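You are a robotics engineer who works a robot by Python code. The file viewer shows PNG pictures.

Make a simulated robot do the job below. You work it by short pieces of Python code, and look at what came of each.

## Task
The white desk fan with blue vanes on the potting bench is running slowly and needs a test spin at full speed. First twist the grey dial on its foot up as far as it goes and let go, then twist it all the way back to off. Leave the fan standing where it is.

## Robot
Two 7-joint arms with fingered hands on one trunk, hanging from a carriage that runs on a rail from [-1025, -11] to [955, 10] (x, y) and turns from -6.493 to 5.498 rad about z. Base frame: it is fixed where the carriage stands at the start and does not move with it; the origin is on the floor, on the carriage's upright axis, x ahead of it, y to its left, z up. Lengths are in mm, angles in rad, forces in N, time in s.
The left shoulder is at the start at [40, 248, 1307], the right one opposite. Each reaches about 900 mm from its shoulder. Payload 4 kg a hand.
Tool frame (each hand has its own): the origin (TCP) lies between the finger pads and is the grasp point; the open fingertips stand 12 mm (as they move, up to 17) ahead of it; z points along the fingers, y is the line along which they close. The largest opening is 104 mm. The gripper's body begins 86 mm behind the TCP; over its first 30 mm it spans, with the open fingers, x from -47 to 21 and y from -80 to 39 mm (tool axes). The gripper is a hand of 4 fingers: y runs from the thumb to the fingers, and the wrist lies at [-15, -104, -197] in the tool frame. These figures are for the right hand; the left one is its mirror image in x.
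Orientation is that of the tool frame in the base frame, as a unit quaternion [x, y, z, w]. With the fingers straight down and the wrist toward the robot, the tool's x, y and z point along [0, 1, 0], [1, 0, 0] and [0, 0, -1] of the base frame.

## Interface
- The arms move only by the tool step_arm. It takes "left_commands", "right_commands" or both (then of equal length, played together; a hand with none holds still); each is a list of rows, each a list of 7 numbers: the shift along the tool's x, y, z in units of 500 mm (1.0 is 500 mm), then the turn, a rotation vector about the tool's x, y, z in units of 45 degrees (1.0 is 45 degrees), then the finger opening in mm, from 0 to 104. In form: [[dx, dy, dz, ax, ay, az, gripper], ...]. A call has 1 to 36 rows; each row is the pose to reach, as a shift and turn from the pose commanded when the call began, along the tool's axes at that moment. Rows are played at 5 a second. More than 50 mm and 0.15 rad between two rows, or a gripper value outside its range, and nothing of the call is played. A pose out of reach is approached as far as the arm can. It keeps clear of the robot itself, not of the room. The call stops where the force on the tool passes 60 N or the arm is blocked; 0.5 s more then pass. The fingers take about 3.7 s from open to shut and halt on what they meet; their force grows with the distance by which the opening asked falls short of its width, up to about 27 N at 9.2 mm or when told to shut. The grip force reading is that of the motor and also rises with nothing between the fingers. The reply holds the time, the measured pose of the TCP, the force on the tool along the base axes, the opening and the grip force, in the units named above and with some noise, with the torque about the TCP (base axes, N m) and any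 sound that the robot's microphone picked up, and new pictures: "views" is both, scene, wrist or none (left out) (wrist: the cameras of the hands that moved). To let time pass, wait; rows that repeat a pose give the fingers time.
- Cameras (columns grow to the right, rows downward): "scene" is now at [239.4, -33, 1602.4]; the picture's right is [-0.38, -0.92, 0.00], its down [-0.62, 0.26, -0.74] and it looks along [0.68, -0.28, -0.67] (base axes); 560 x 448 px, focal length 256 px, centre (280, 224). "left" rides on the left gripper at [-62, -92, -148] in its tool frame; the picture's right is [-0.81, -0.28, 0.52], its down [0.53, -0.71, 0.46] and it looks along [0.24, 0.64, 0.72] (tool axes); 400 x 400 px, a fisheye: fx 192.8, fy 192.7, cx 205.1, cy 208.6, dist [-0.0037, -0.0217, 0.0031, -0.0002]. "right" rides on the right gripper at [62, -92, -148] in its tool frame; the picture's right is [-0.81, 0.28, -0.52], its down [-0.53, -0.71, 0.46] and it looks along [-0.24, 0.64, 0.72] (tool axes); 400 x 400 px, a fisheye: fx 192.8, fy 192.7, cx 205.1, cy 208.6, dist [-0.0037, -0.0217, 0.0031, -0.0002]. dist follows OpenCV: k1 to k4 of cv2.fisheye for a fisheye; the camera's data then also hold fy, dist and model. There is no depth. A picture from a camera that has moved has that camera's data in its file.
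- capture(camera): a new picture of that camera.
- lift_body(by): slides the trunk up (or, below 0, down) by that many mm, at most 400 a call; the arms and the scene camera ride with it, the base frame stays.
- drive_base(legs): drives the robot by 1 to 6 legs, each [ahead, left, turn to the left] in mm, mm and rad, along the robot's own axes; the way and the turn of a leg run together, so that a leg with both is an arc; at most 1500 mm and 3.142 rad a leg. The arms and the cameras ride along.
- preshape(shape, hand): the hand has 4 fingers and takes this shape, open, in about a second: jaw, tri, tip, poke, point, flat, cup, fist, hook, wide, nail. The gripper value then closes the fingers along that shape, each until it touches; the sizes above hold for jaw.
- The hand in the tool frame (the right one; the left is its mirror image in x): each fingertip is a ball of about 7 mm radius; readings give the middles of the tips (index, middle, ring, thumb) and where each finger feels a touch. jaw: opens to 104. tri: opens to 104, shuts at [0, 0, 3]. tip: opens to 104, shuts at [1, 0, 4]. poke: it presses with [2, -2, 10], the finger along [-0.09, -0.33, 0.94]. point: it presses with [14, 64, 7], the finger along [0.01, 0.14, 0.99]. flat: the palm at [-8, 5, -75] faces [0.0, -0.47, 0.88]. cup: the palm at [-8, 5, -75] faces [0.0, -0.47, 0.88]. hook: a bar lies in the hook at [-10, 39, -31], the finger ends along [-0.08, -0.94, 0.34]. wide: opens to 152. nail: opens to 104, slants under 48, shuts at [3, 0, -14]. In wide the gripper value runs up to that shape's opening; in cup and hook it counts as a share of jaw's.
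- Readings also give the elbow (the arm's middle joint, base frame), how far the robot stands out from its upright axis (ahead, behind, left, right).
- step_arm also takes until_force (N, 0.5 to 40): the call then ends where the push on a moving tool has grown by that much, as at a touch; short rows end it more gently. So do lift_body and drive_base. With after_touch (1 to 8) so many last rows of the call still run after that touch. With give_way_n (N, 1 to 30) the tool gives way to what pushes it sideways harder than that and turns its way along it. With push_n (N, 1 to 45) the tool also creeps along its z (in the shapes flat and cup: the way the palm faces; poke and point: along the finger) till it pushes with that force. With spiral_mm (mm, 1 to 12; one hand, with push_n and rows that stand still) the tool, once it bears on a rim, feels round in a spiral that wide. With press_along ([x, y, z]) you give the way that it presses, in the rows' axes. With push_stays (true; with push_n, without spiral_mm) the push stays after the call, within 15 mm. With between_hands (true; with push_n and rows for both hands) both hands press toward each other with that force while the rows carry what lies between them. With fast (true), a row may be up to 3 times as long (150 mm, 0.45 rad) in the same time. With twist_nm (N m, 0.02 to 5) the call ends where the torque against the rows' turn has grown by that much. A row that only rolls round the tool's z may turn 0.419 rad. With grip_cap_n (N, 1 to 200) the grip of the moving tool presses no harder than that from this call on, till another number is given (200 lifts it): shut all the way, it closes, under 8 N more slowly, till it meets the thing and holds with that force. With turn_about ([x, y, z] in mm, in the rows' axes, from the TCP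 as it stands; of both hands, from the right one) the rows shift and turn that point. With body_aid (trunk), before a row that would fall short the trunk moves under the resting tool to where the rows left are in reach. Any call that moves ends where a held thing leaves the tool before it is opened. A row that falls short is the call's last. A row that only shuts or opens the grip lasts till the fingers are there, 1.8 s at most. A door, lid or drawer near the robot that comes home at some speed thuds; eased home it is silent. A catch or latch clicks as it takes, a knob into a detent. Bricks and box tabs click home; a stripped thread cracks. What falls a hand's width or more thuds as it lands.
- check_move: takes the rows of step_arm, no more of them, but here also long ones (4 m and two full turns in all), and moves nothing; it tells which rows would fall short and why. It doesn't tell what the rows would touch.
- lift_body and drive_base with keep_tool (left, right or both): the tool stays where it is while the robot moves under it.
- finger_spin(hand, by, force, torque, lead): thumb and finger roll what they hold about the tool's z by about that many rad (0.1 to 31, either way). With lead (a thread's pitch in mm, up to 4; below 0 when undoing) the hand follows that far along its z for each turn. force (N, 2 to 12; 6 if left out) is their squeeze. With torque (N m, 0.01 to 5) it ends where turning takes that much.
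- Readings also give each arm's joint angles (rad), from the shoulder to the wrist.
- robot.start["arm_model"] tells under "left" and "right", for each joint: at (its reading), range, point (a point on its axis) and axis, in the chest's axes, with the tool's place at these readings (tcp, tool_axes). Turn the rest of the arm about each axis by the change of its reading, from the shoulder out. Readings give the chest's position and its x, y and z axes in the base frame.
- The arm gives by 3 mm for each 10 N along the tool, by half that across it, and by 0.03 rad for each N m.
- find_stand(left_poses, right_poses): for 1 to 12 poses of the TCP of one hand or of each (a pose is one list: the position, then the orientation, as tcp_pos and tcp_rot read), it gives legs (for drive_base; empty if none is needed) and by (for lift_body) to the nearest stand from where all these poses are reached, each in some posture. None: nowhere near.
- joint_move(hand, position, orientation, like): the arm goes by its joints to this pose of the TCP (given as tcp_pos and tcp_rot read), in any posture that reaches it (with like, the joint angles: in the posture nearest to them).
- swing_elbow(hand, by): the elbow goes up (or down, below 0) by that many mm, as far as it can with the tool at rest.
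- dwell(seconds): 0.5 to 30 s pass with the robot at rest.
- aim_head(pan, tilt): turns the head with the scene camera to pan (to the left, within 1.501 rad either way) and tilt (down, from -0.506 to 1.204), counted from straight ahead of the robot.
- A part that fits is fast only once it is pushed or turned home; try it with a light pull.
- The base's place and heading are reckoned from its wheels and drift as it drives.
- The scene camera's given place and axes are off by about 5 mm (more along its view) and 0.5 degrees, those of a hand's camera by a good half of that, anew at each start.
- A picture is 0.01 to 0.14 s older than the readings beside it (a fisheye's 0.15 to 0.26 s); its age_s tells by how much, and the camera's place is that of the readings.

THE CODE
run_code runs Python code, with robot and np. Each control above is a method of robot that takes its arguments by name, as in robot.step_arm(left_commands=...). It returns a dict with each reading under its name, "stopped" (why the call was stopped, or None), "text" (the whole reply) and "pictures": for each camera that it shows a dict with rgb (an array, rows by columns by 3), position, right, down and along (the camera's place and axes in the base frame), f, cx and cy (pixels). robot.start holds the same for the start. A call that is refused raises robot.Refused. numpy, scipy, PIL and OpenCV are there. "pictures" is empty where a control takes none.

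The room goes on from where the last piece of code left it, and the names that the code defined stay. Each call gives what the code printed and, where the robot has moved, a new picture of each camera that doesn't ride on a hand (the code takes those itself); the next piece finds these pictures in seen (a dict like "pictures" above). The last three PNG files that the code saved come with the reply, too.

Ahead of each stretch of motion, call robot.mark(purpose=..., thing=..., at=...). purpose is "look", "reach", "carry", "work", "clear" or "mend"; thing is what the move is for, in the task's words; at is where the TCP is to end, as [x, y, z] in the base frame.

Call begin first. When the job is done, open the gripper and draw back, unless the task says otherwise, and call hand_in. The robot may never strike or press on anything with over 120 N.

Request:
begin()

```text
The code runs in /workdir/runs/start0.
clock: 0.0
left_tcp_pos: [458.4, -28.6, 1098.9]
left_tcp_rot: [0.707, 0.707, -0.001, -0.001]
left_ft_force: [0.7, 0.7, -1.1]
left_wrist_torque: [0.0, 0.01, 0.03]
left_gripper_width: 103.7
left_gripper_force: 0.2
left_shape: jaw
left_fingertips: [[-6.2, 57.6, 3.1], [11.0, 59.2, 3.9], [28.0, 60.3, 0.5], [-0.4, -58.3, 1.7]]
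left_joint angles: [0.518, -0.124, -0.731, 2.03, -0.195, -2.009, 0.637]
left_elbow: [216.9, 186.3, 1043.0]
right_tcp_pos: [347.3, -462.8, 1163.6]
right_tcp_rot: [0.707, 0.707, 0.0, 0.0]
right_ft_force: [-0.3, 0.2, -0.2]
right_wrist_torque: [-0.01, 0.01, 0.05]
right_gripper_width: 103.9
right_gripper_force: 0.0
right_shape: jaw
right_fingertips: [[6.3, 57.9, 3.2], [-11.2, 58.4, 4.3], [-27.8, 59.0, -0.1], [0.7, -58.7, 2.1]]
right_joint angles: [-0.25, 0.792, 0.902, 2.377, 1.147, -1.796, 0.134]
right_elbow: [6.2, -496.4, 1094.8]
trunk travel left (down, up): [-509.0, 254.0]
robot x, y, heading: [1.8, 1.3, 0.0]
stands out: [535.0, 94.0, 311.0, 573.0]
chest position: [-0.6, 0.3, 1307.0]
chest axes: [[1.0, 0.0, 0.0], [0.0, 1.0, 0.0], [0.0, 0.0, 1.0]]
head pan, tilt: [-0.394, 0.74]
at 0 s; pictures: scene
```

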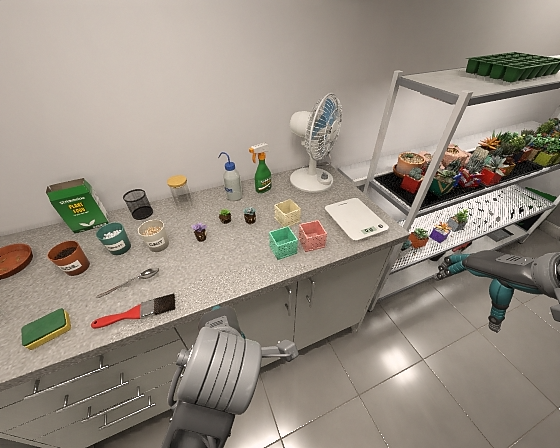

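```python
from PIL import Image
import json
print(robot.start.keys())
p=robot.start['pictures']['scene']
print({k:v for k,v in p.items() if k!='rgb'})
print(robot.start['arm_model'])
im=Image.fromarray(p['rgb'])
im.crop((260,80,400,260)).resize((980,1260),Image.BICUBIC).save('a.png')
for c in ['left','right']:
    r=robot.capture(camera=c)
    q=r['pictures'][c]
    Image.fromarray(q['rgb']).resize((800,800),Image.BICUBIC).save(c+'.png')
    print({k:v for k,v in q.items() if k!='rgb'})
```

```text
dict_keys(['stopped', 'text', 'clock', 'left_tcp_pos', 'left_tcp_rot', 'left_ft_force', 'left_wrist_torque', 'left_gripper_width', 'left_gripper_force', 'left_shape', 'left_fingertips', 'left_joint angles', 'left_elbow', 'right_tcp_pos', 'right_tcp_rot', 'right_ft_force', 'right_wrist_torque', 'right_gripper_width', 'right_gripper_force', 'right_shape', 'right_fingertips', 'right_joint angles', 'right_elbow', 'trunk travel left (down, up)', 'robot x, y, heading', 'stands out', 'chest position', 'chest axes', 'head pan, tilt', 'pictures', 'arm_model'])
{'position': array([ 239.4,  -33. , 1602.4]), 'right': array([-0.384 , -0.9233,  0.    ]), 'down': array([-0.6221,  0.2587, -0.7389]), 'along': array([ 0.6823, -0.2837, -0.6738]), 'f': 255.6, 'cx': 280.0, 'cy': 224.0, 'age_s': 0.022}
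{'left': {'at': [0.51766, -0.12357, -0.73129, 2.02999, -0.19583, -2.00887, 0.63792], 'range': [[-1.15192, 2.96706], [-0.40143, 2.56563], [-2.56563, 2.56563], [0.03491, 2.51327], [-2.86234, 2.86234], [-2.00713, 2.00713], [-3.00197, 3.00197]], 'point': [[40.0, 176.5, 0.0], [40.0, 248.3, 0.0], [87.8, 236.3, -83.9], [218.0, 187.9, -266.3], [276.4, 114.8, -196.7], [354.2, -14.2, -11.1], [387.3, -14.2, -55.0]], 'axis': [[0.0, -1.0, 0.0], [0.869, 0.0, 0.4948], [-0.4911, 0.1232, 0.8624], [-0.6257, -0.7386, -0.2508], [-0.3256, 0.5395, -0.7765], [-0.4758, -0.8032, -0.3585], [-0.6017, 0.0, 0.7987]], 'slides': [False, False, False, False, False, False, False], 'tcp': [458.7, -29.2, -208.4], 'tool_axes': [[0.0002, 1.0, 0.0002], [1.0, -0.0002, -0.0001], [-0.0001, 0.0002, -1.0]]}, 'right': {'at': [-0.25045, 0.79168, 0.90321, 2.37679, 1.14686, -1.79629, 0.13526], 'range': [[-1.15192, 2.96706], [-0.40143, 2.56563], [-2.56563, 2.56563], [0.03491, 2.51327], [-2.86234, 2.86234], [-2.00713, 2.00713], [-3.00197, 3.00197]], 'point': [[40.0, -176.5, 0.0], [40.0, -248.3, 0.0], [23.0, -317.5, -66.2], [6.2, -496.1, -208.9], [90.5, -508.7, -129.3], [242.7, -477.3, 52.3], [275.8, -477.3, 8.3]], 'axis': [[0.0, -1.0, 0.0], [-0.9688, 0.0, 0.2478], [-0.1741, -0.7116, -0.6807], [-0.6516, -0.435, 0.6214], [0.6368, 0.1315, 0.7597], [0.1077, -0.9909, 0.0812], [0.6018, 0.0, -0.7987]], 'slides': [False, False, False, False, False, False, False], 'tcp': [347.2, -462.3, -145.0], 'tool_axes': [[0.0, 1.0, -0.0001], [1.0, 0.0, 0.0], [0.0, -0.0001, -1.0]]}}
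{'position': array([ 367. ,  -91.2, 1248.1]), 'right': array([-0.2746, -0.8111, -0.5165]), 'down': array([-0.7131,  0.5321, -0.4564]), 'along': array([ 0.645 ,  0.243 , -0.7245]), 'f': 192.8, 'cx': 205.1, 'cy': 208.6, 'fy': 192.7, 'dist': array([-0.0037, -0.0217,  0.0031, -0.0002]), 'model': 'fisheye', 'age_s': 0.236}
{'position': array([ 254.9, -399.4, 1310.2]), 'right': array([ 0.2747, -0.8102,  0.5178]), 'down': array([-0.7136, -0.5327, -0.455 ]), 'along': array([ 0.6444, -0.2445, -0.7245]), 'f': 192.8, 'cx': 205.1, 'cy': 208.6, 'fy': 192.7, 'dist': array([-0.0037, -0.0217,  0.0031, -0.0002]), 'model': 'fisheye', 'age_s': 0.199}
at 3 s; pictures: a.png, left.png, right.png
```

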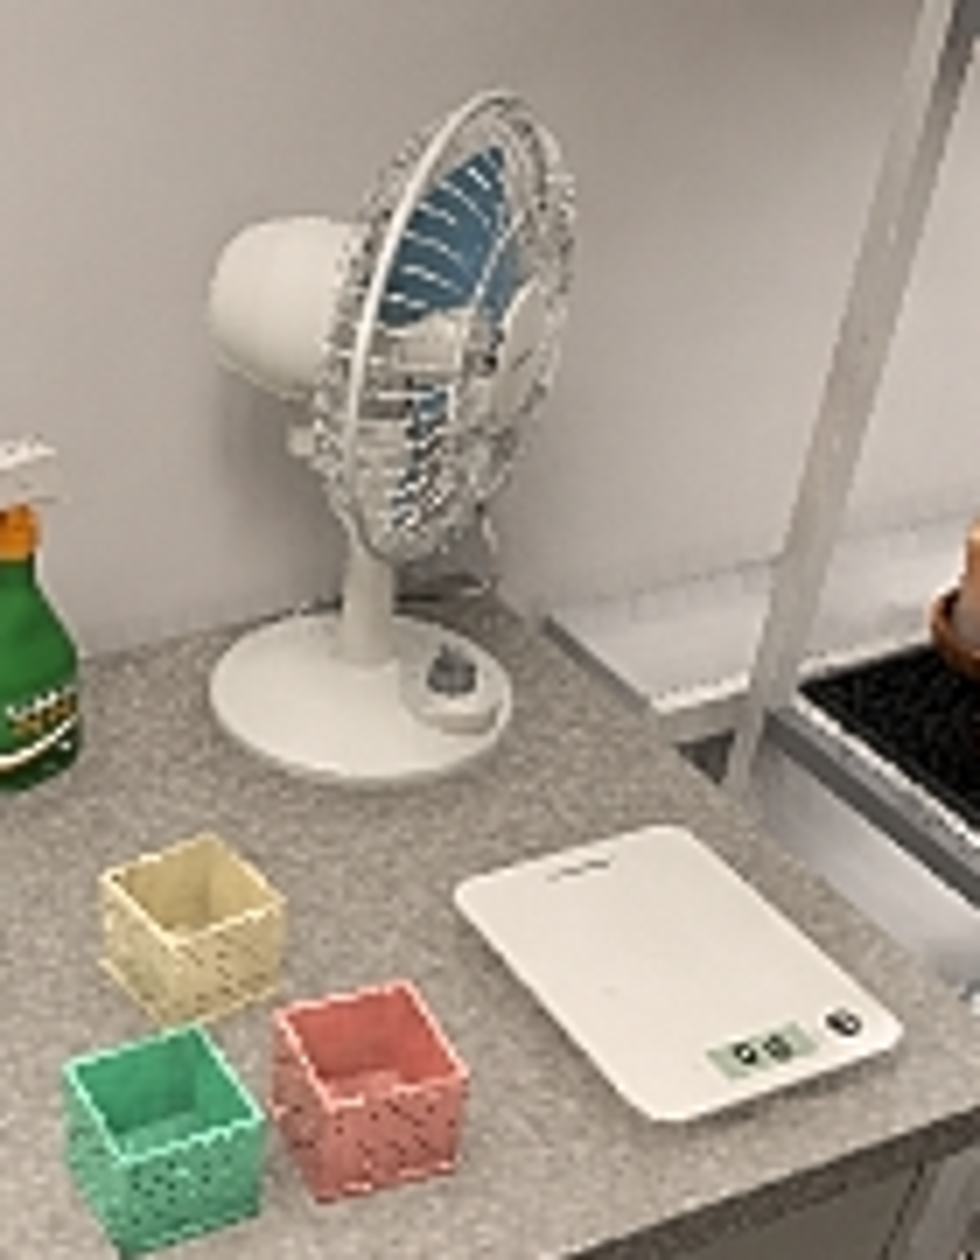

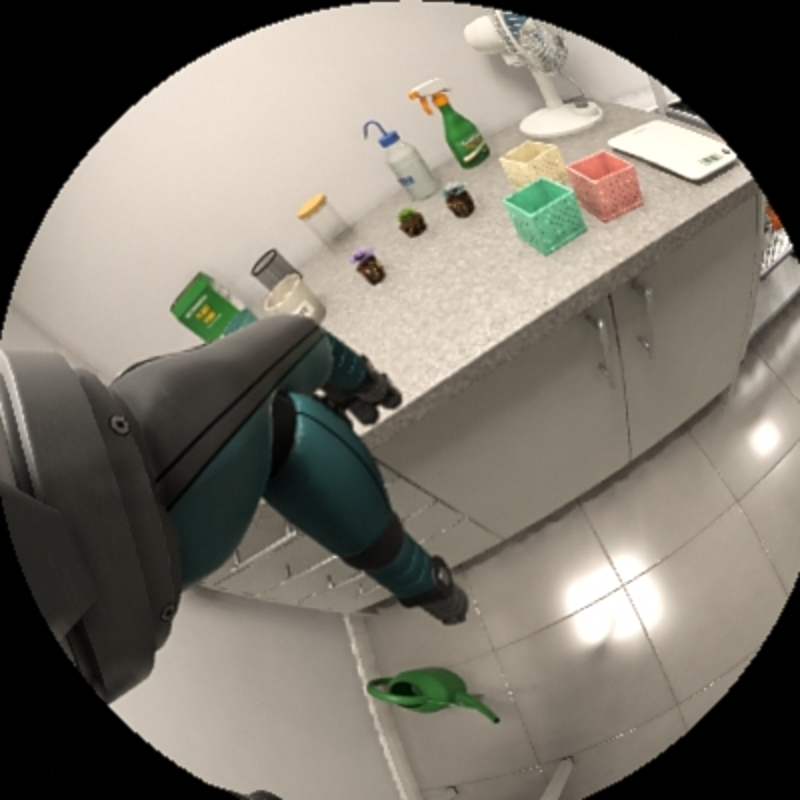

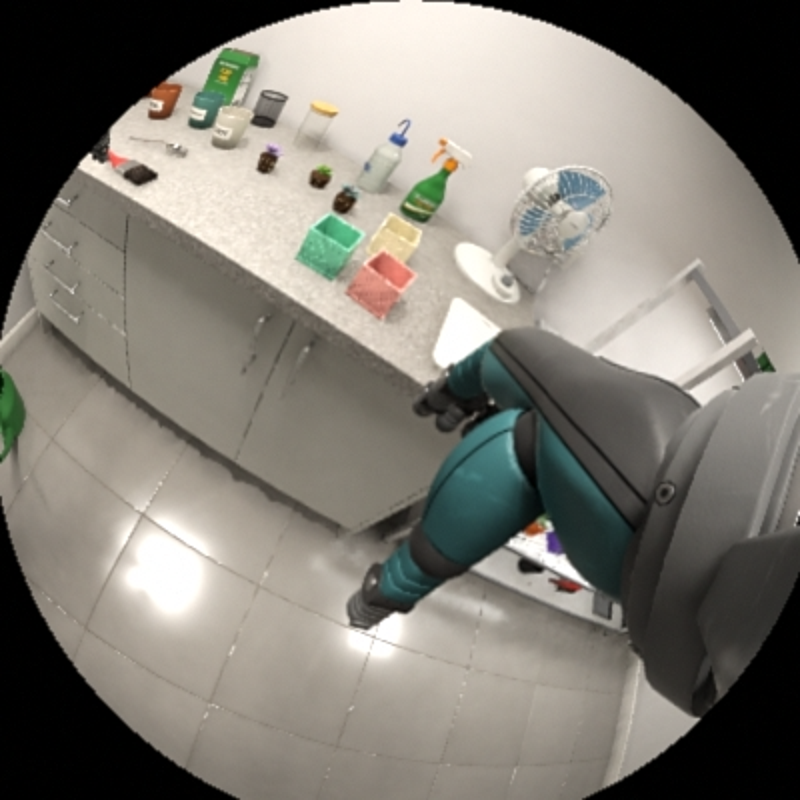

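```python
import cv2
from scipy.spatial.transform import Rotation as Rot
np.set_printoptions(precision=3,suppress=True,linewidth=150)
def ray(p,u,v):
    if p.get('model')=='fisheye':
        K=np.array([[p['f'],0,p['cx']],[0,p['fy'],p['cy']],[0,0,1]])
        x,y=cv2.fisheye.undistortPoints(np.array([[[u,v]]],float),K,np.array(p['dist'],float))[0,0]
    else:
        x,y=(u-p['cx'])/p['f'],(v-p['cy'])/p['f']
    d=x*np.array(p['right'])+y*np.array(p['down'])+np.array(p['along'])
    return np.array(p['position'],float),d/np.linalg.norm(d)
def proj(p,X):
    X=np.atleast_2d(np.array(X,float))-p['position']
    c=np.stack([X@p['right'],X@p['down'],X@p['along']],1)
    if p.get('model')=='fisheye':
        r=np.hypot(c[:,0],c[:,1]); th=np.arctan2(r,c[:,2]); k=p['dist']
        td=th*(1+k[0]*th**2+k[1]*th**4+k[2]*th**6+k[3]*th**8)
        return np.stack([p['cx']+p['f']*td*c[:,0]/r,p['cy']+p['fy']*td*c[:,1]/r],1)
    return np.stack([p['cx']+p['f']*c[:,0]/c[:,2],p['cy']+p['f']*c[:,1]/c[:,2]],1)
def tri(obs):
    A=np.zeros((3,3));b=np.zeros(3)
    rs=[ray(*o) for o in obs]
    for o,d in rs:
        M=np.eye(3)-np.outer(d,d);A+=M;b+=M@o
    X=np.linalg.solve(A,b)
    return X,[round(float(np.linalg.norm(np.cross(X-o,d))),1) for o,d in rs]
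def onz(p,u,v,z):
    o,d=ray(p,u,v);return o+d*(z-o[2])/d[2]
def crop(p,box,s,name):
    Image.fromarray(p['rgb']).crop(box).resize(((box[2]-box[0])*s,(box[3]-box[1])*s),Image.BICUBIC).save(name)
S0=robot.start['pictures']['scene']
L0=robot.capture(camera='left')['pictures']['left']
R0=robot.capture(camera='right')['pictures']['right']
crop(L0,(220,0,380,130),7,'left.png')
crop(R0,(200,70,340,200),8,'right.png')
print(tri([(S0,260+452/7,80+672/7),(L0,581/2,103/2),(R0,506/2,281/2)]))
print('scale corner',tri([(S0,260+456/7,80+888/7),(L0,609/2,143/2),(R0,456/2,298/2)]))
```

```text
(array([1124.702, -628.06 ,  952.368]), [3.3, 4.7, 7.6])
scale corner (array([ 948.523, -533.413,  923.673]), [3.8, 2.6, 6.1])
at 5 s; pictures: left.png, right.png
```

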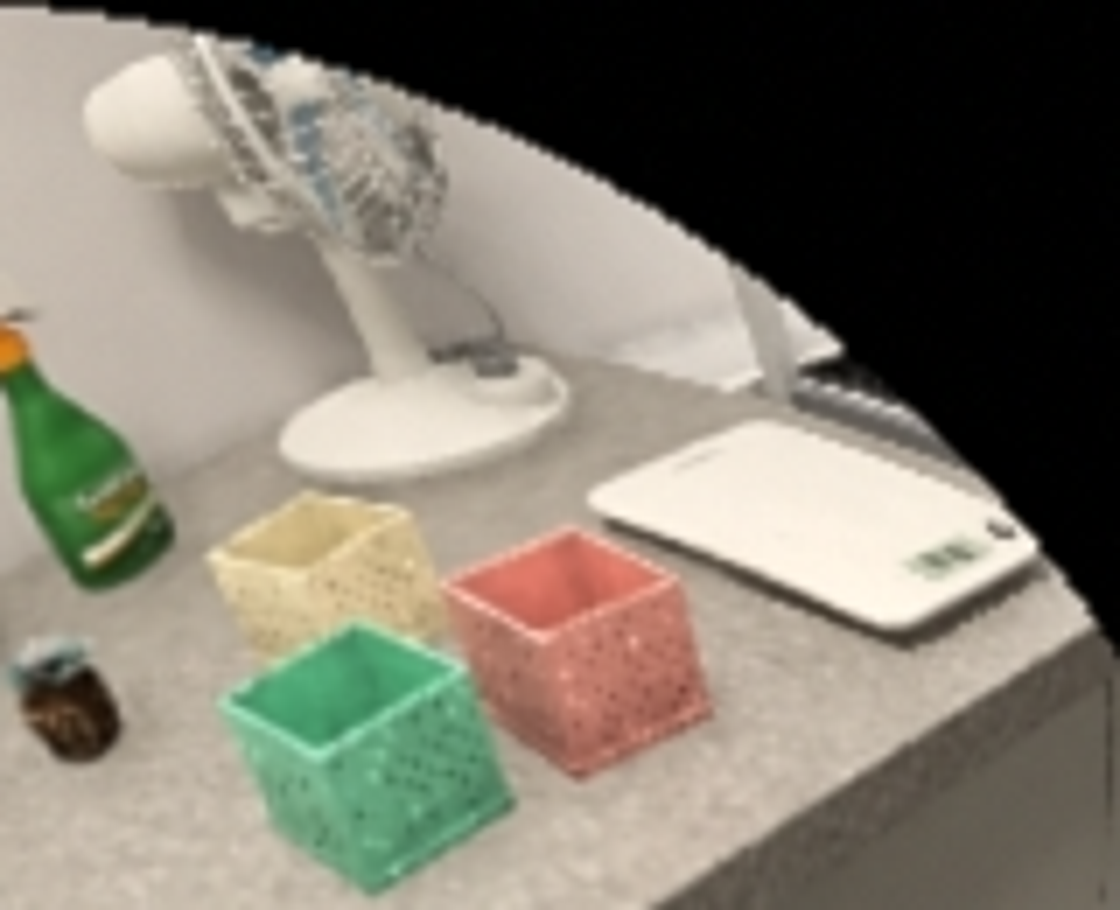

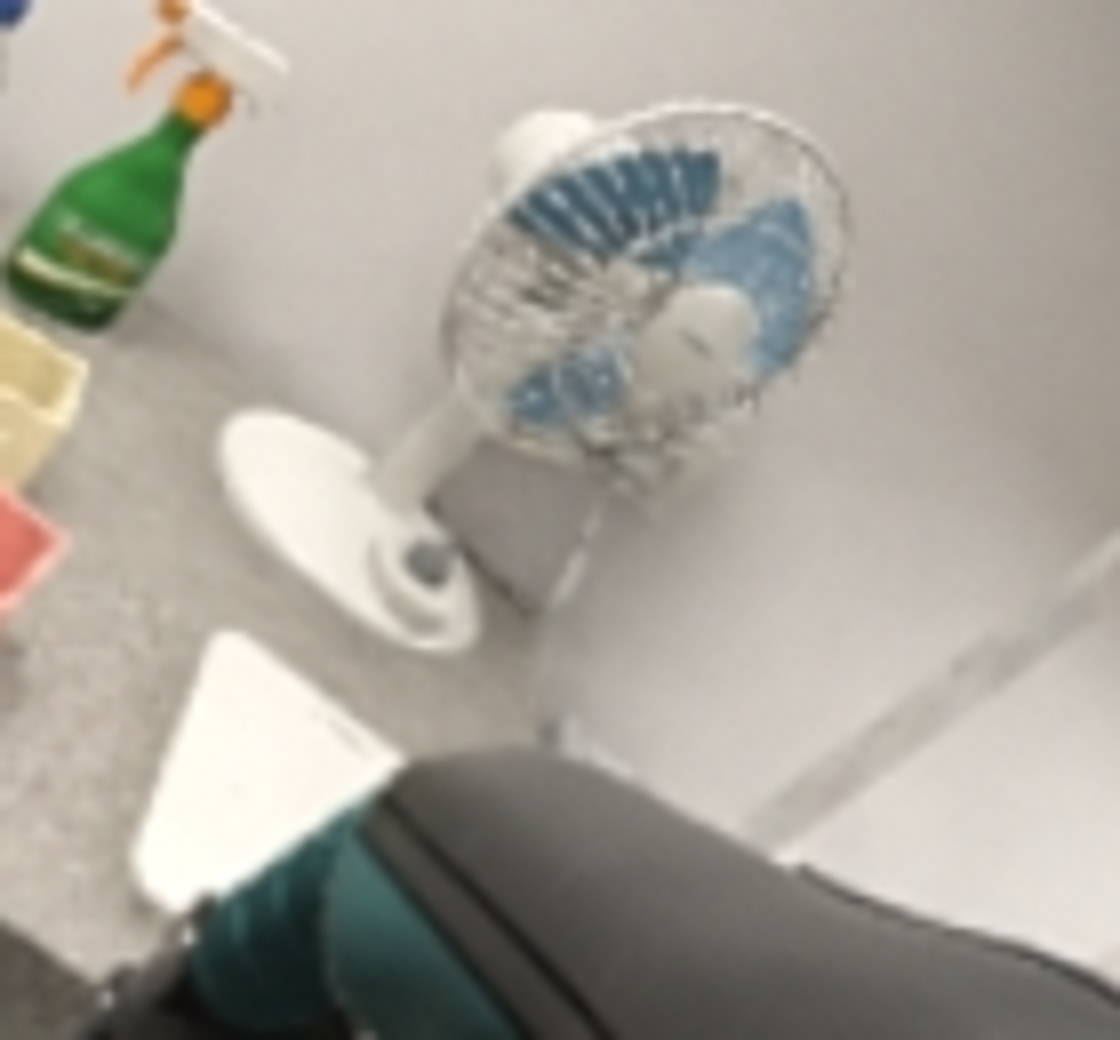

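```python
Ss=[robot.capture(camera='scene')['pictures']['scene'] for i in range(6)]
W=Image.new('RGB',(1440,1040))
for i,s in enumerate(Ss):
    W.paste(Image.fromarray(s['rgb']).crop((265,80,385,210)).resize((480,520),Image.BICUBIC),((i%3)*480,(i//3)*520))
W.save('a.png')
crop(S0,(0,0,560,448),3,'b.png')
# bench level
print('green pot bottom corner',tri([(S0,277.5,259.5),(L0,220+372/7,892/7),(R0,335/2,278/2)]))
print('red pot bottom',tri([(S0,260+320/7,80+1198/7),(L0,220+582/7,777/7)]))
print('red pot bottom r',tri([(S0,260+455/7,80+1170/7),(L0,220+711/7,713/7),(R0,382/2,317/2)]))
print('dial',tri([(S0,260+452/7,80+675/7),(L0,220+492/7,361/7),(R0,200+428/8,70+562/8)]))
print('hub',tri([(S0,260+523/7,80+342/7),(R0,200+695/8,70+345/8)]))
```

```text
green pot bottom corner (array([ 874.91 , -289.968,  819.484]), [26.9, 11.7, 21.4])
red pot bottom (array([ 768.227, -352.099,  914.049]), [0.5, 0.5])
red pot bottom r (array([ 759.812, -425.284,  913.498]), [1.5, 2.2, 1.2])
dial (array([1124.505, -627.809,  952.741]), [1.8, 4.7, 5.1])
hub (array([1135.435, -651.649, 1168.221]), [5.9, 5.9])
at 7 s; pictures: a.png, b.png
```

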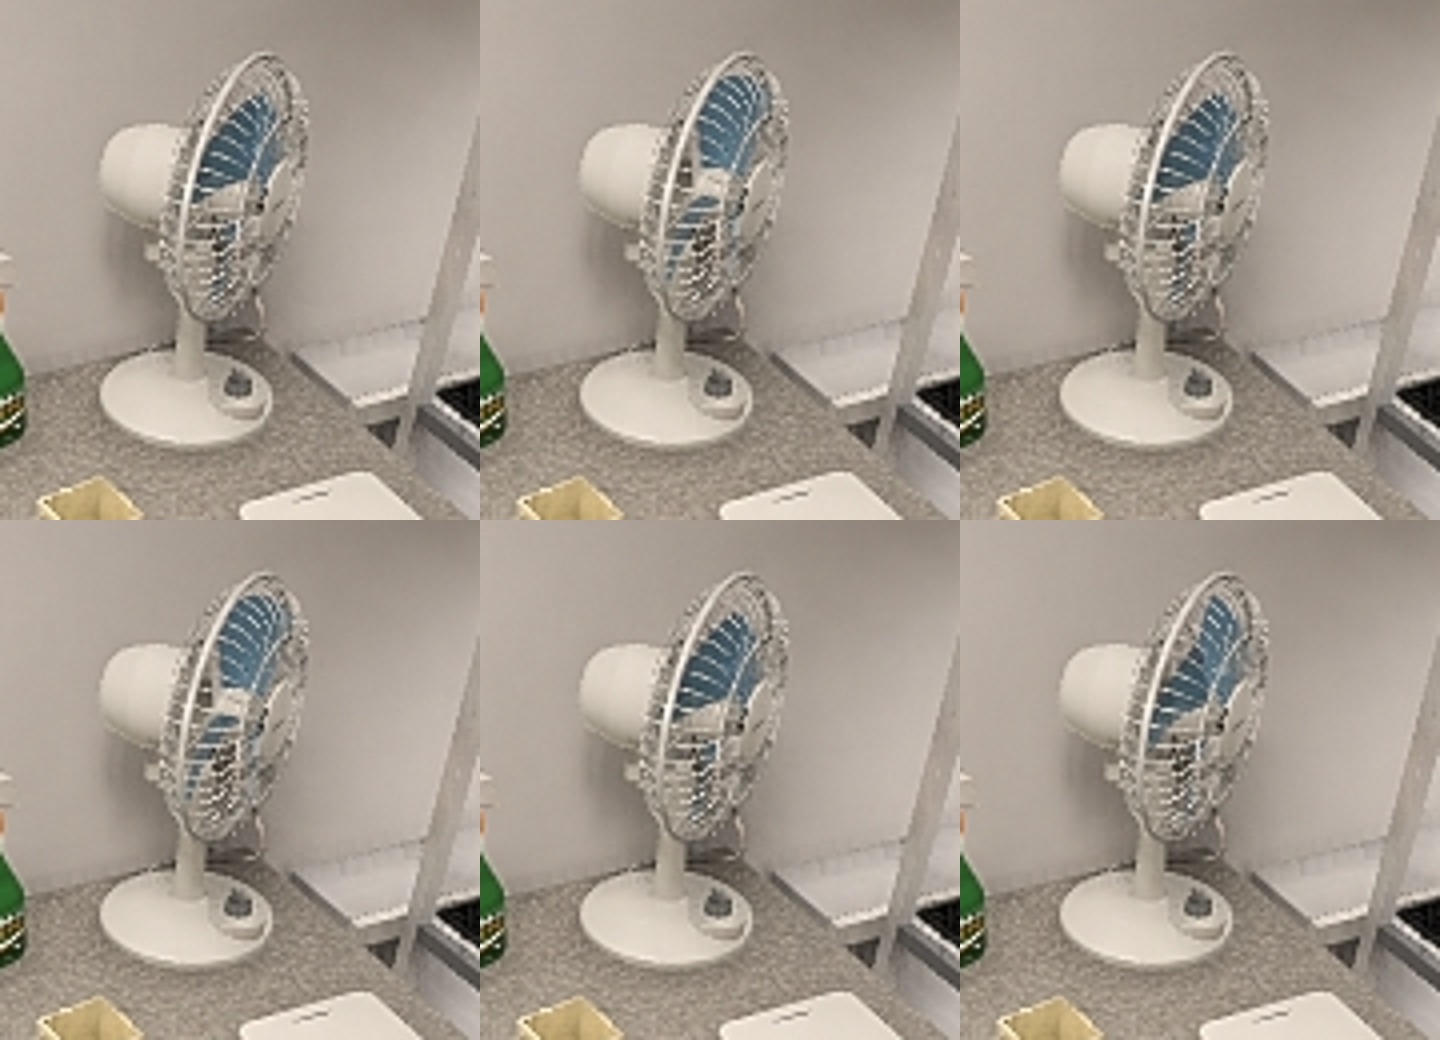

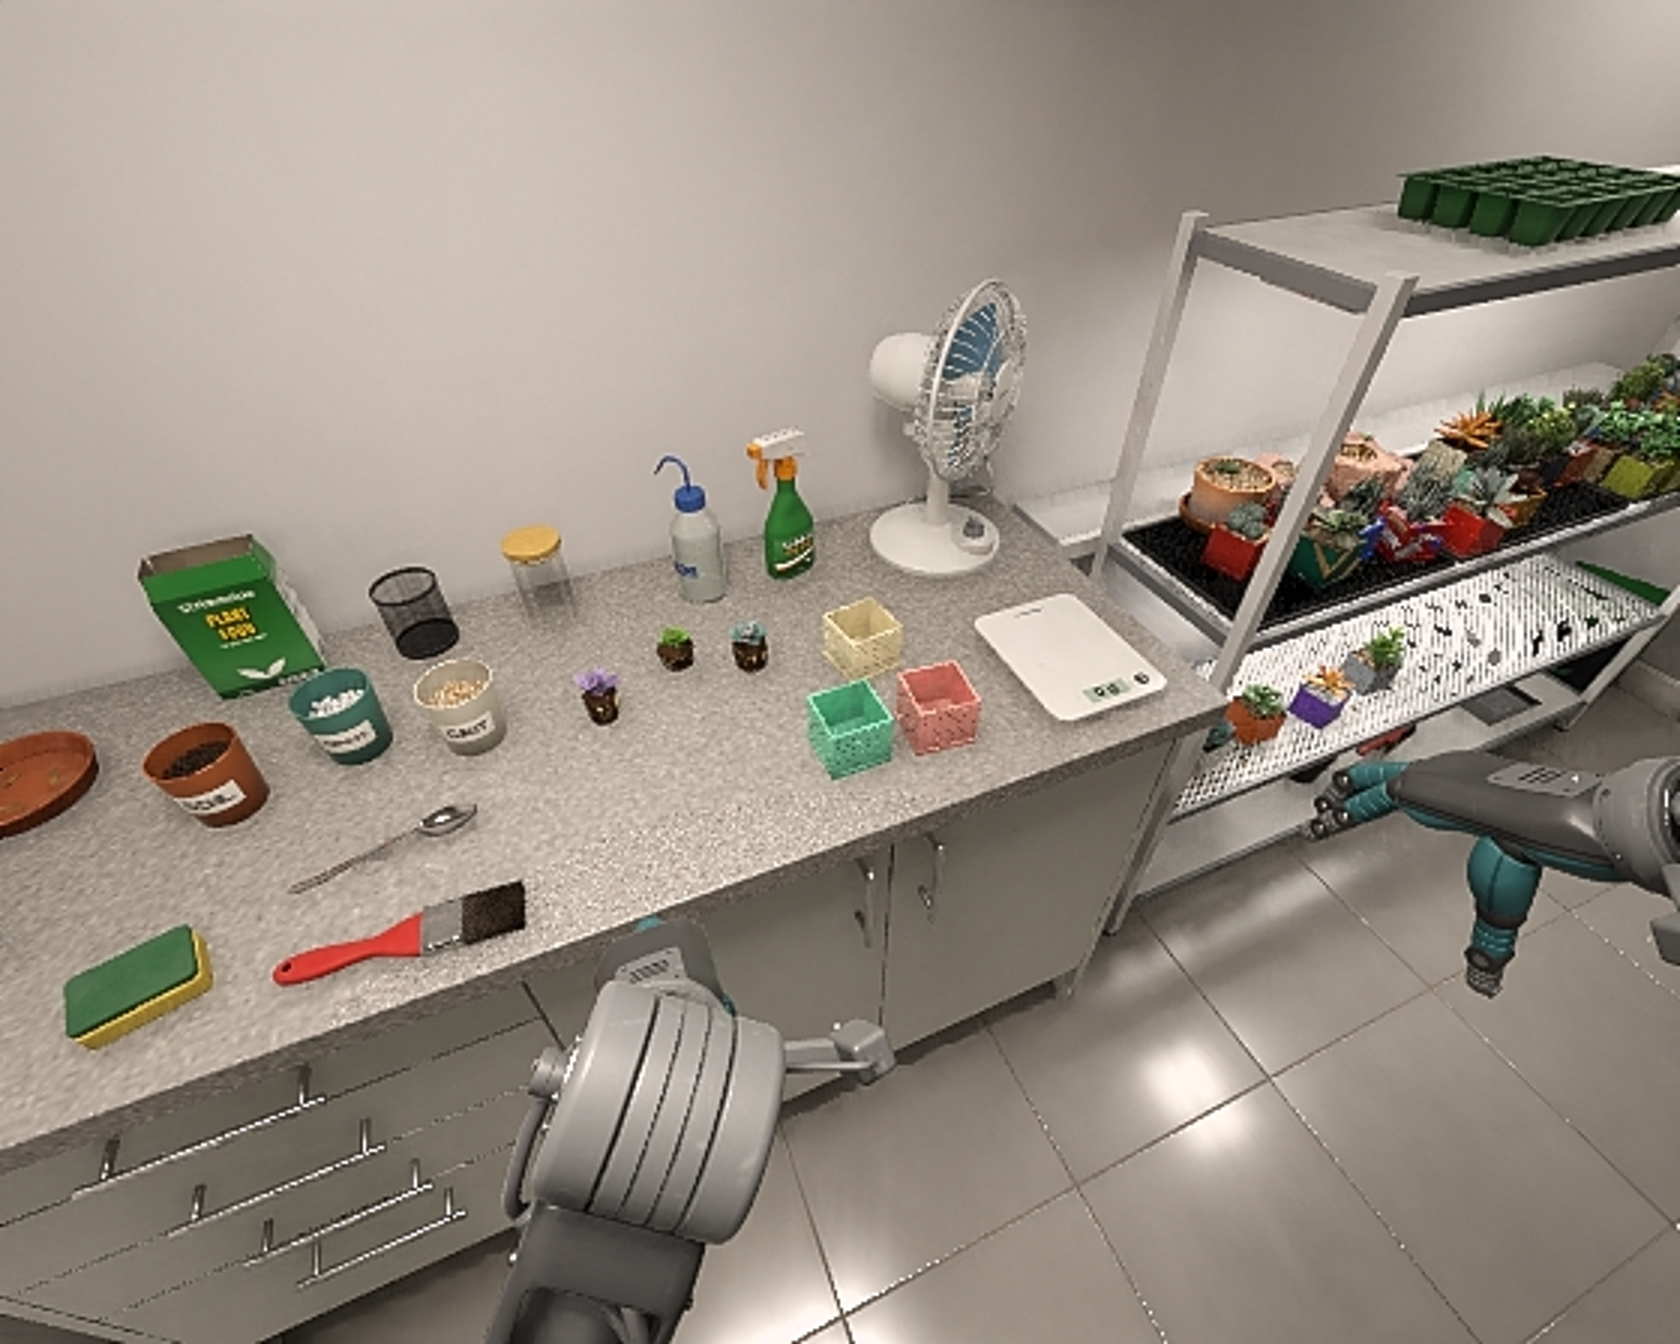

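```python
Z=912
for n,(u,v) in dict(edge1=(0,1148),edge2=(640,915),corner=(1226,705),backr=(990,492),backl=(0,712),footL=(869,538),footR=(1000,540),footF=(940,577),footB=(935,503),post=(936,520),spray=(790,570),yellow=(862,660)).items():
    print(n,onz(S0,u/3,v/3,Z))
print('rack back post top',tri([(S0,1195/3,215/3),(R0,698/2,262/2)]))
print('rack front post top',tri([(S0,1400/3,275/3),(R0,751/2,331/2)]))
print('motor',tri([(S0,260+280/7,80+300/7),(L0,220+150/7,120/7)]))
print('yellow top',tri([(S0,260+167/7,80+940/7),(L0,220+305/7,573/7)]))
from scipy.optimize import least_squares
# cage ring fit
ptsS=[(260+x/7,80+y/7) for x,y in [(497,95),(470,110),(440,150),(410,200),(385,255),(366,330),(355,400),(355,470),(370,530),(400,560),(530,105),(555,150)]]
ptsR=[(200+x/8,70+y/8) for x,y in [(700,103),(620,118),(540,170),(480,240),(450,320),(462,390),(520,445),(780,120),(830,165),(850,230),(835,300)]]
def ring(q,n=360):
    c=q[:3];a=np.array([np.cos(q[3])*np.cos(q[4]),np.sin(q[3])*np.cos(q[4]),np.sin(q[4])])
    e1=np.cross(a,[0,0,1]);e1/=np.linalg.norm(e1);e2=np.cross(e1,a)
    t=np.linspace(0,2*np.pi,n)[:,None]
    return c+q[5]*(np.cos(t)*e1+np.sin(t)*e2)
def res(q):
    X=ring(q,2000);o=[]
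    for p,pts in((S0,ptsS),(R0,ptsR)):
        U=proj(p,X)
        o+=[np.min(np.linalg.norm(U-np.array(t),axis=1)) for t in pts]
    return o
f=least_squares(res,[1150,-610,1170,-1.8,0,125],x_scale=[10,10,10,.1,.1,10])
print(f.x,np.array(f.fun))
```

```text
edge1 [676.375 508.558 912.   ]
edge2 [684.464  -3.268 912.   ]
corner [ 691.668 -754.464  912.   ]
backr [1278.714 -757.472  912.   ]
backl [1276.927  685.4    912.   ]
footL [1223.636 -494.167  912.   ]
footR [1135.255 -690.921  912.   ]
footF [1080.433 -550.169  912.   ]
footB [1282.311 -647.944  912.   ]
post [1231.2   -622.908  912.   ]
spray [1187.216 -342.393  912.   ]
yellow [ 949.38  -360.602  912.   ]
rack back post top (array([1162.353, -939.965, 1352.502]), [5.9, 5.9])
rack front post top (array([ 841.774, -935.875, 1358.133]), [4.3, 4.3])
motor (array([1221.852, -532.802, 1185.57 ]), [1.2, 1.2])
yellow top (array([ 910.325, -328.822,  983.228]), [1.1, 1.1])
[1011.844 -563.509 1207.275   -1.314   -0.168  125.601] [4.675 3.649 0.598 1.638 2.671 3.162 2.145 0.549 0.596 0.708 2.827 3.154 0.296 2.184 2.85  2.569 1.292 0.469 1.336 4.12  5.596 0.925 2.483]
at 7 s; pictures: none, as the robot has not moved
```

```python
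f=least_squares(res,[1160,-600,1170,-2.44,0,125],x_scale=[10,10,10,.1,.1,10])
print(f.x,np.degrees(f.x[3:5]),np.array(f.fun))
cage=f.x.copy()
def fitcirc(obs,q0):
    def rs(q):
        t=np.linspace(0,2*np.pi,3000)
        X=np.stack([q[0]+q[3]*np.cos(t),q[1]+q[3]*np.sin(t),q[2]+0*t],1);o=[]
        for p,pts in obs:
            U=proj(p,X)
            o+=[np.min(np.linalg.norm(U-np.array(t),axis=1)) for t in pts]
        return o
    f=least_squares(rs,q0,diff_step=1e-4);return f.x,np.array(f.fun)
print(fitcirc([(S0,[(260+x/7,80+y/7) for x,y in [(210,690),(240,640),(300,615),(512,690),(480,645),(370,780),(270,755),(470,755)]]),
 (L0,[(220+x/7,y/7) for x,y in [(280,445),(310,400),(350,478),(450,463),(530,432),(570,395)]]),
 (R0,[(200+x/8,70+y/8) for x,y in [(218,455),(260,410),(270,545),(350,615),(440,652),(478,615)]])],[1166,-584,922,105]))
```

```text
[1145.676 -617.944 1173.072   -2.555    0.034  132.908] [-146.411    1.922] [0.536 0.334 0.285 0.087 0.288 0.029 0.027 0.287 0.764 0.898 0.535 0.859 0.201 0.144 0.065 0.319 0.883 0.667 0.015 0.403 0.619 0.639 0.763]
(array([1183.833, -592.51 ,  915.005,  108.427]), array([0.819, 0.334, 0.208, 0.218, 0.707, 0.034, 0.67 , 0.51 , 0.378, 1.947, 0.148, 0.531, 1.142, 0.622, 1.314, 0.733, 1.629, 1.357, 0.51 , 0.935]))
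at 7 s; pictures: none, as the robot has not moved
```

```python
AM=robot.start['arm_model']
def fk(q,hand='right',allp=False):
    m=AM[hand];R=np.eye(3);t=np.zeros(3);pts=[];axs=[]
    for i in range(7):
        a=np.array(m['axis'][i]);a/=np.linalg.norm(a);p=np.array(m['point'][i])
        pts.append(R@p+t);axs.append(R@a)
        Ri=Rot.from_rotvec(a*(q[i]-m['at'][i])).as_matrix()
        t=R@(p-Ri@p)+t;R=R@Ri
    P=R@np.array(m['tcp'])+t;T=R@np.array(m['tool_axes']).T
    return (P,T,np.array(pts),np.array(axs)) if allp else (P,T)
def ik(P,T,q0,hand='right',n=60):
    rg=np.array(AM[hand]['range']);q=np.array(q0,float)
    for k in range(n):
        p,t,pts,axs=fk(q,hand,True)
        e=np.r_[(P-p)/300,Rot.from_matrix(T@t.T).as_rotvec()]
        if np.linalg.norm(e)<1e-4:break
        J=np.vstack([np.cross(axs,p-pts).T/300,axs.T])
        dq=J.T@np.linalg.solve(J@J.T+1e-3*np.eye(6),e)
        dq*=min(1,0.3/np.abs(dq).max())
        q=np.clip(q+dq,rg[:,0]+.03,rg[:,1]-.03)
    return q,np.linalg.norm(e),pts
def Rz(a):return Rot.from_rotvec([0,0,a]).as_matrix()
def tool(az,pitch,roll=0):
    az,pitch=np.radians([az,pitch])
    z=np.array([np.cos(az)*np.cos(pitch),np.sin(az)*np.cos(pitch),-np.sin(pitch)])
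    y=np.array([np.sin(az),-np.cos(az),0]);x=np.cross(y,z)
    return np.stack([x,y,z],1)@Rz(np.radians(roll))
D=np.array([1125,-628,952.])
for cx,hd,cz in [(400,0,1307),(450,0,1307),(500,0,1307),(500,-.3,1307),(550,0,1307)]:
    print(cx,hd,cz)
    C=np.array([cx,5,cz]);H=Rz(hd)
    q=np.array(AM['right']['at']);P0,T0=fk(q)
    P1=H.T@(D-C);T1=H.T@tool(45,40)
    rv=Rot.from_matrix(T1@T0.T).as_rotvec()
    for s in np.linspace(0,1,15):
        q,e,pts=ik(P0+(P1-P0)*s,Rot.from_rotvec(rv*s).as_matrix()@T0,q)
    qm=q.copy()
    for seq in (range(45,136,15),range(30,-31,-15)):
        q=qm.copy()
        for az in seq:
            q,e,pts=ik(P1,H.T@tool(az,40),q)
            if az%30==0: print('  ',az,round(e,3),q,'elb',(H@pts[3]+C).round(),'wr',(H@pts[5]+C).round())
print(robot.find_stand(right_poses=[list(D)+list(Rot.from_matrix(tool(a,40)).as_quat()) for a in (-10,20,50,80,110)])['text'])
```

```text
400 0 1307
   60 0.294 [ 1.093  0.654 -0.145  0.065  1.566 -0.957 -0.457] elb [ 657. -446. 1173.] wr [ 929. -651. 1079.]
   90 0.591 [ 1.174  0.702 -0.232  0.065  1.501 -1.477 -0.687] elb [ 658. -459. 1195.] wr [ 927. -676. 1127.]
   120 0.861 [ 1.298  0.738 -0.324  0.065  1.249 -1.9   -0.98 ] elb [ 662. -468. 1226.] wr [ 932. -693. 1192.]
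   30 4.663 [ 2.906 -0.371 -1.597  0.065  0.016  1.977 -1.572] elb [ 506.  -97. 1591.] wr [ 580.   24. 1914.]
   0 0.008 [ 1.053  0.891 -1.384  0.853 -2.832  0.668 -0.534] elb [ 640. -477. 1199.] wr [ 964. -523. 1067.]
   -30 0.0 [ 1.171  0.414 -1.385  0.182 -2.807  0.954 -0.395] elb [ 727. -346. 1192.] wr [1038. -457. 1067.]
450 0 1307
   60 0.124 [ 1.047  0.713  0.179  0.065  1.309 -0.986 -0.503] elb [ 694. -455. 1166.] wr [ 942. -687. 1072.]
   90 0.46 [ 1.118  0.749 -0.092  0.065  1.424 -1.5   -0.725] elb [ 693. -468. 1186.] wr [ 946. -702. 1111.]
   120 0.743 [ 1.256  0.772 -0.278  0.065  1.249 -1.926 -1.009] elb [ 701. -475. 1219.] wr [ 961. -710. 1177.]
   30 0.0 [ 0.485  0.533  0.372  0.96   0.713 -0.67   0.559] elb [ 643. -418. 1078.] wr [ 934. -618. 1067.]
   0 0.0 [ 0.523  0.224  0.54   1.151 -0.347 -0.701  1.399] elb [ 669. -331. 1049.] wr [ 964. -523. 1067.]
   -30 0.0 [ 0.749  0.095  0.593  0.902 -1.183 -0.93   2.177] elb [ 727. -291. 1089.] wr [1038. -457. 1067.]
500 0 1307
   60 0.0 [ 0.734  0.701  0.425  0.466  1.197 -1.079 -0.336] elb [ 721. -462. 1148.] wr [ 954. -715. 1067.]
   90 0.266 [ 0.774  0.831 -0.058  0.466  1.641 -1.385 -0.558] elb [ 749. -473. 1209.] wr [ 972. -723. 1098.]
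   120 0.511 [ 0.903  0.847 -0.23   0.466  1.594 -1.759 -0.8  ] elb [ 764. -467. 1231.] wr [1004. -711. 1144.]
   30 0.0 [ 0.313  0.478  0.52   1.194  0.697 -0.767  0.559] elb [ 652. -406. 1048.] wr [ 933. -618. 1067.]
   0 0.0 [ 0.405  0.145  0.643  1.373 -0.263 -0.755  1.252] elb [ 688. -308. 1024.] wr [ 964. -523. 1067.]
   -30 0.0 [ 0.641 -0.044  0.743  1.201 -1.169 -0.881  1.975] elb [ 753. -250. 1060.] wr [1038. -457. 1067.]
500 -0.3 1307
   60 0.182 [ 0.986  0.418 -0.017  0.365  1.278 -0.988 -0.308] elb [ 699. -451. 1215.] wr [ 938. -672. 1078.]
   90 0.478 [ 1.039  0.468 -0.131  0.365  1.343 -1.465 -0.57 ] elb [ 700. -457. 1231.] wr [ 937. -689. 1111.]
   120 0.741 [ 1.129  0.51  -0.271  0.365  1.246 -1.873 -0.839] elb [ 704. -460. 1255.] wr [ 944. -701. 1163.]
   30 0.0 [ 0.716  0.389 -0.019  0.809  0.766 -0.599  0.556] elb [ 639. -426. 1100.] wr [ 934. -618. 1067.]
   0 0.0 [ 0.633  0.127  0.167  1.017 -0.368 -0.68   1.536] elb [ 656. -351. 1066.] wr [ 964. -523. 1067.]
   -30 0.0 [ 0.844 -0.021  0.205  0.691 -1.105 -0.97   2.323] elb [ 716. -321. 1114.] wr [1038. -457. 1067.]
550 0 1307
   60 0.0 [ 0.431  0.662  0.56   0.841  1.225 -1.156 -0.191] elb [ 716. -456. 1095.] wr [ 954. -715. 1067.]
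   90 0.223 [ 0.789  0.852  0.019  0.365  1.584 -1.54  -0.643] elb [ 793. -483. 1219.] wr [ 990. -746. 1090.]
   120 0.503 [ 0.946  0.874 -0.143  0.365  1.435 -1.977 -0.903] elb [ 808. -479. 1249.] wr [1022. -742. 1151.]
   30 0.0 [ 0.18   0.417  0.645  1.373  0.714 -0.846  0.527] elb [ 666. -392. 1027.] wr [ 934. -618. 1067.]
   0 0.0 [ 0.302  0.078  0.724  1.554 -0.175 -0.799  1.135] elb [ 708. -289. 1007.] wr [ 964. -523. 1067.]
   -30 0.0 [ 0.573 -0.16   0.852  1.428 -1.115 -0.827  1.801] elb [ 783. -215. 1046.] wr [1038. -457. 1067.]
legs: [[832.7, 8.6, 0.0]]
by: -200.0
at 10 s; pictures: scene
```

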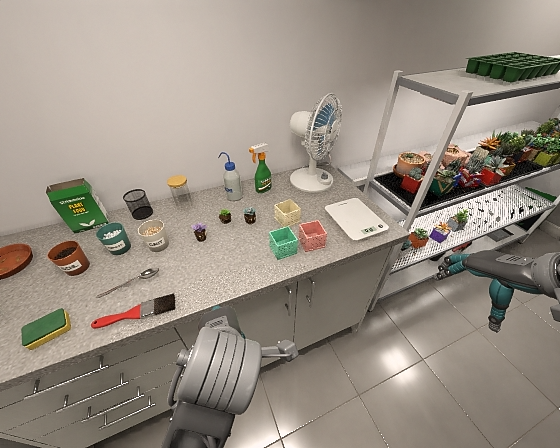

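```python
robot.mark(purpose='reach',thing='grey dial on the foot of the fan',at=[887,-458,1164])
r=robot.drive_base(legs=[[540,0,0]])
print(r['text'])
S1a=r['pictures']['scene']
robot.mark(purpose='look',thing='grey dial on the foot of the fan',at=[887,-458,1164])
r=robot.aim_head(pan=-0.85,tilt=0.74)
print(r['text'])
S1=r['pictures']['scene']
R1=robot.capture(camera='right')['pictures']['right']
L1=robot.capture(camera='left')['pictures']['left']
def cropat(p,X,h,s,name):
    u,v=proj(p,X)[0];u=int(u);v=int(v);box=(u-h,v-h,u+h,v+h);crop(p,box,s,name);print(name,box,s);return box
cropat(S1,D,50,10,'a.png')
crop(R1,(0,0,400,400),3,'right.png');crop(L1,(0,0,400,400),3,'left.png')
```

```text
clock: 13.2
left_tcp_pos: [996.5, -24.1, 1097.5]
left_tcp_rot: [0.708, 0.706, -0.001, 0.0]
left_ft_force: [1.1, -0.1, -0.2]
left_wrist_torque: [0.0, -0.03, -0.02]
left_gripper_width: 103.7
left_gripper_force: 0.1
left_shape: jaw
left_fingertips: [[-6.2, 57.6, 3.1], [11.0, 59.2, 3.9], [28.0, 60.3, 0.5], [-0.4, -58.3, 1.7]]
left_joint angles: [0.518, -0.124, -0.731, 2.03, -0.195, -2.009, 0.639]
left_elbow: [757.9, 193.5, 1040.6]
right_tcp_pos: [883.9, -456.7, 1162.6]
right_tcp_rot: [0.708, 0.706, 0.0, 0.0]
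right_ft_force: [0.7, 0.1, -0.3]
right_wrist_torque: [0.02, 0.02, -0.02]
right_gripper_width: 103.9
right_gripper_force: 0.1
right_shape: jaw
right_fingertips: [[6.3, 57.9, 3.2], [-11.2, 58.4, 4.3], [-27.8, 59.0, -0.1], [0.7, -58.7, 2.1]]
right_joint angles: [-0.25, 0.792, 0.904, 2.377, 1.147, -1.796, 0.134]
right_elbow: [543.0, -490.9, 1098.4]
trunk travel left (down, up): [-509.0, 254.0]
robot x, y, heading: [537.5, 4.7, -0.002]
stands out: [535.0, 94.0, 311.0, 573.0]
chest position: [538.3, 6.0, 1307.2]
chest axes: [[1.0, -0.0024, 0.0001], [0.0024, 1.0, 0.0001], [-0.0001, -0.0001, 1.0]]
head pan, tilt: [-0.394, 0.74]
clock: 14.6
left_tcp_pos: [996.8, -24.3, 1097.4]
left_tcp_rot: [0.708, 0.706, -0.001, 0.0]
left_ft_force: [-0.2, 0.6, -0.1]
left_wrist_torque: [-0.01, -0.01, 0.01]
left_gripper_width: 103.7
left_gripper_force: 0.1
left_shape: jaw
left_fingertips: [[-6.2, 57.6, 3.1], [11.0, 59.2, 3.9], [28.0, 60.3, 0.5], [-0.4, -58.3, 1.7]]
left_joint angles: [0.518, -0.124, -0.731, 2.03, -0.195, -2.009, 0.639]
left_elbow: [754.1, 193.8, 1040.8]
right_tcp_pos: [884.2, -456.9, 1162.6]
right_tcp_rot: [0.708, 0.706, 0.0, 0.0]
right_ft_force: [-0.5, 0.2, 0.5]
right_wrist_torque: [0.03, 0.01, 0.01]
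right_gripper_width: 103.9
right_gripper_force: 0.1
right_shape: jaw
right_fingertips: [[6.3, 57.9, 3.2], [-11.2, 58.4, 4.3], [-27.8, 59.0, -0.1], [0.7, -58.7, 2.1]]
right_joint angles: [-0.25, 0.792, 0.902, 2.377, 1.147, -1.796, 0.134]
right_elbow: [543.0, -490.9, 1098.4]
trunk travel left (down, up): [-509.0, 254.0]
robot x, y, heading: [537.9, 4.7, -0.002]
stands out: [535.0, 94.0, 311.0, 573.0]
chest position: [538.6, 5.9, 1307.2]
chest axes: [[1.0, -0.0025, 0.0], [0.0025, 1.0, 0.0], [0.0, 0.0, 1.0]]
head pan, tilt: [-0.848, 0.74]
a.png (256, 181, 356, 281) 10
at 15 s; pictures: scene, a.png, right.png, left.png
```

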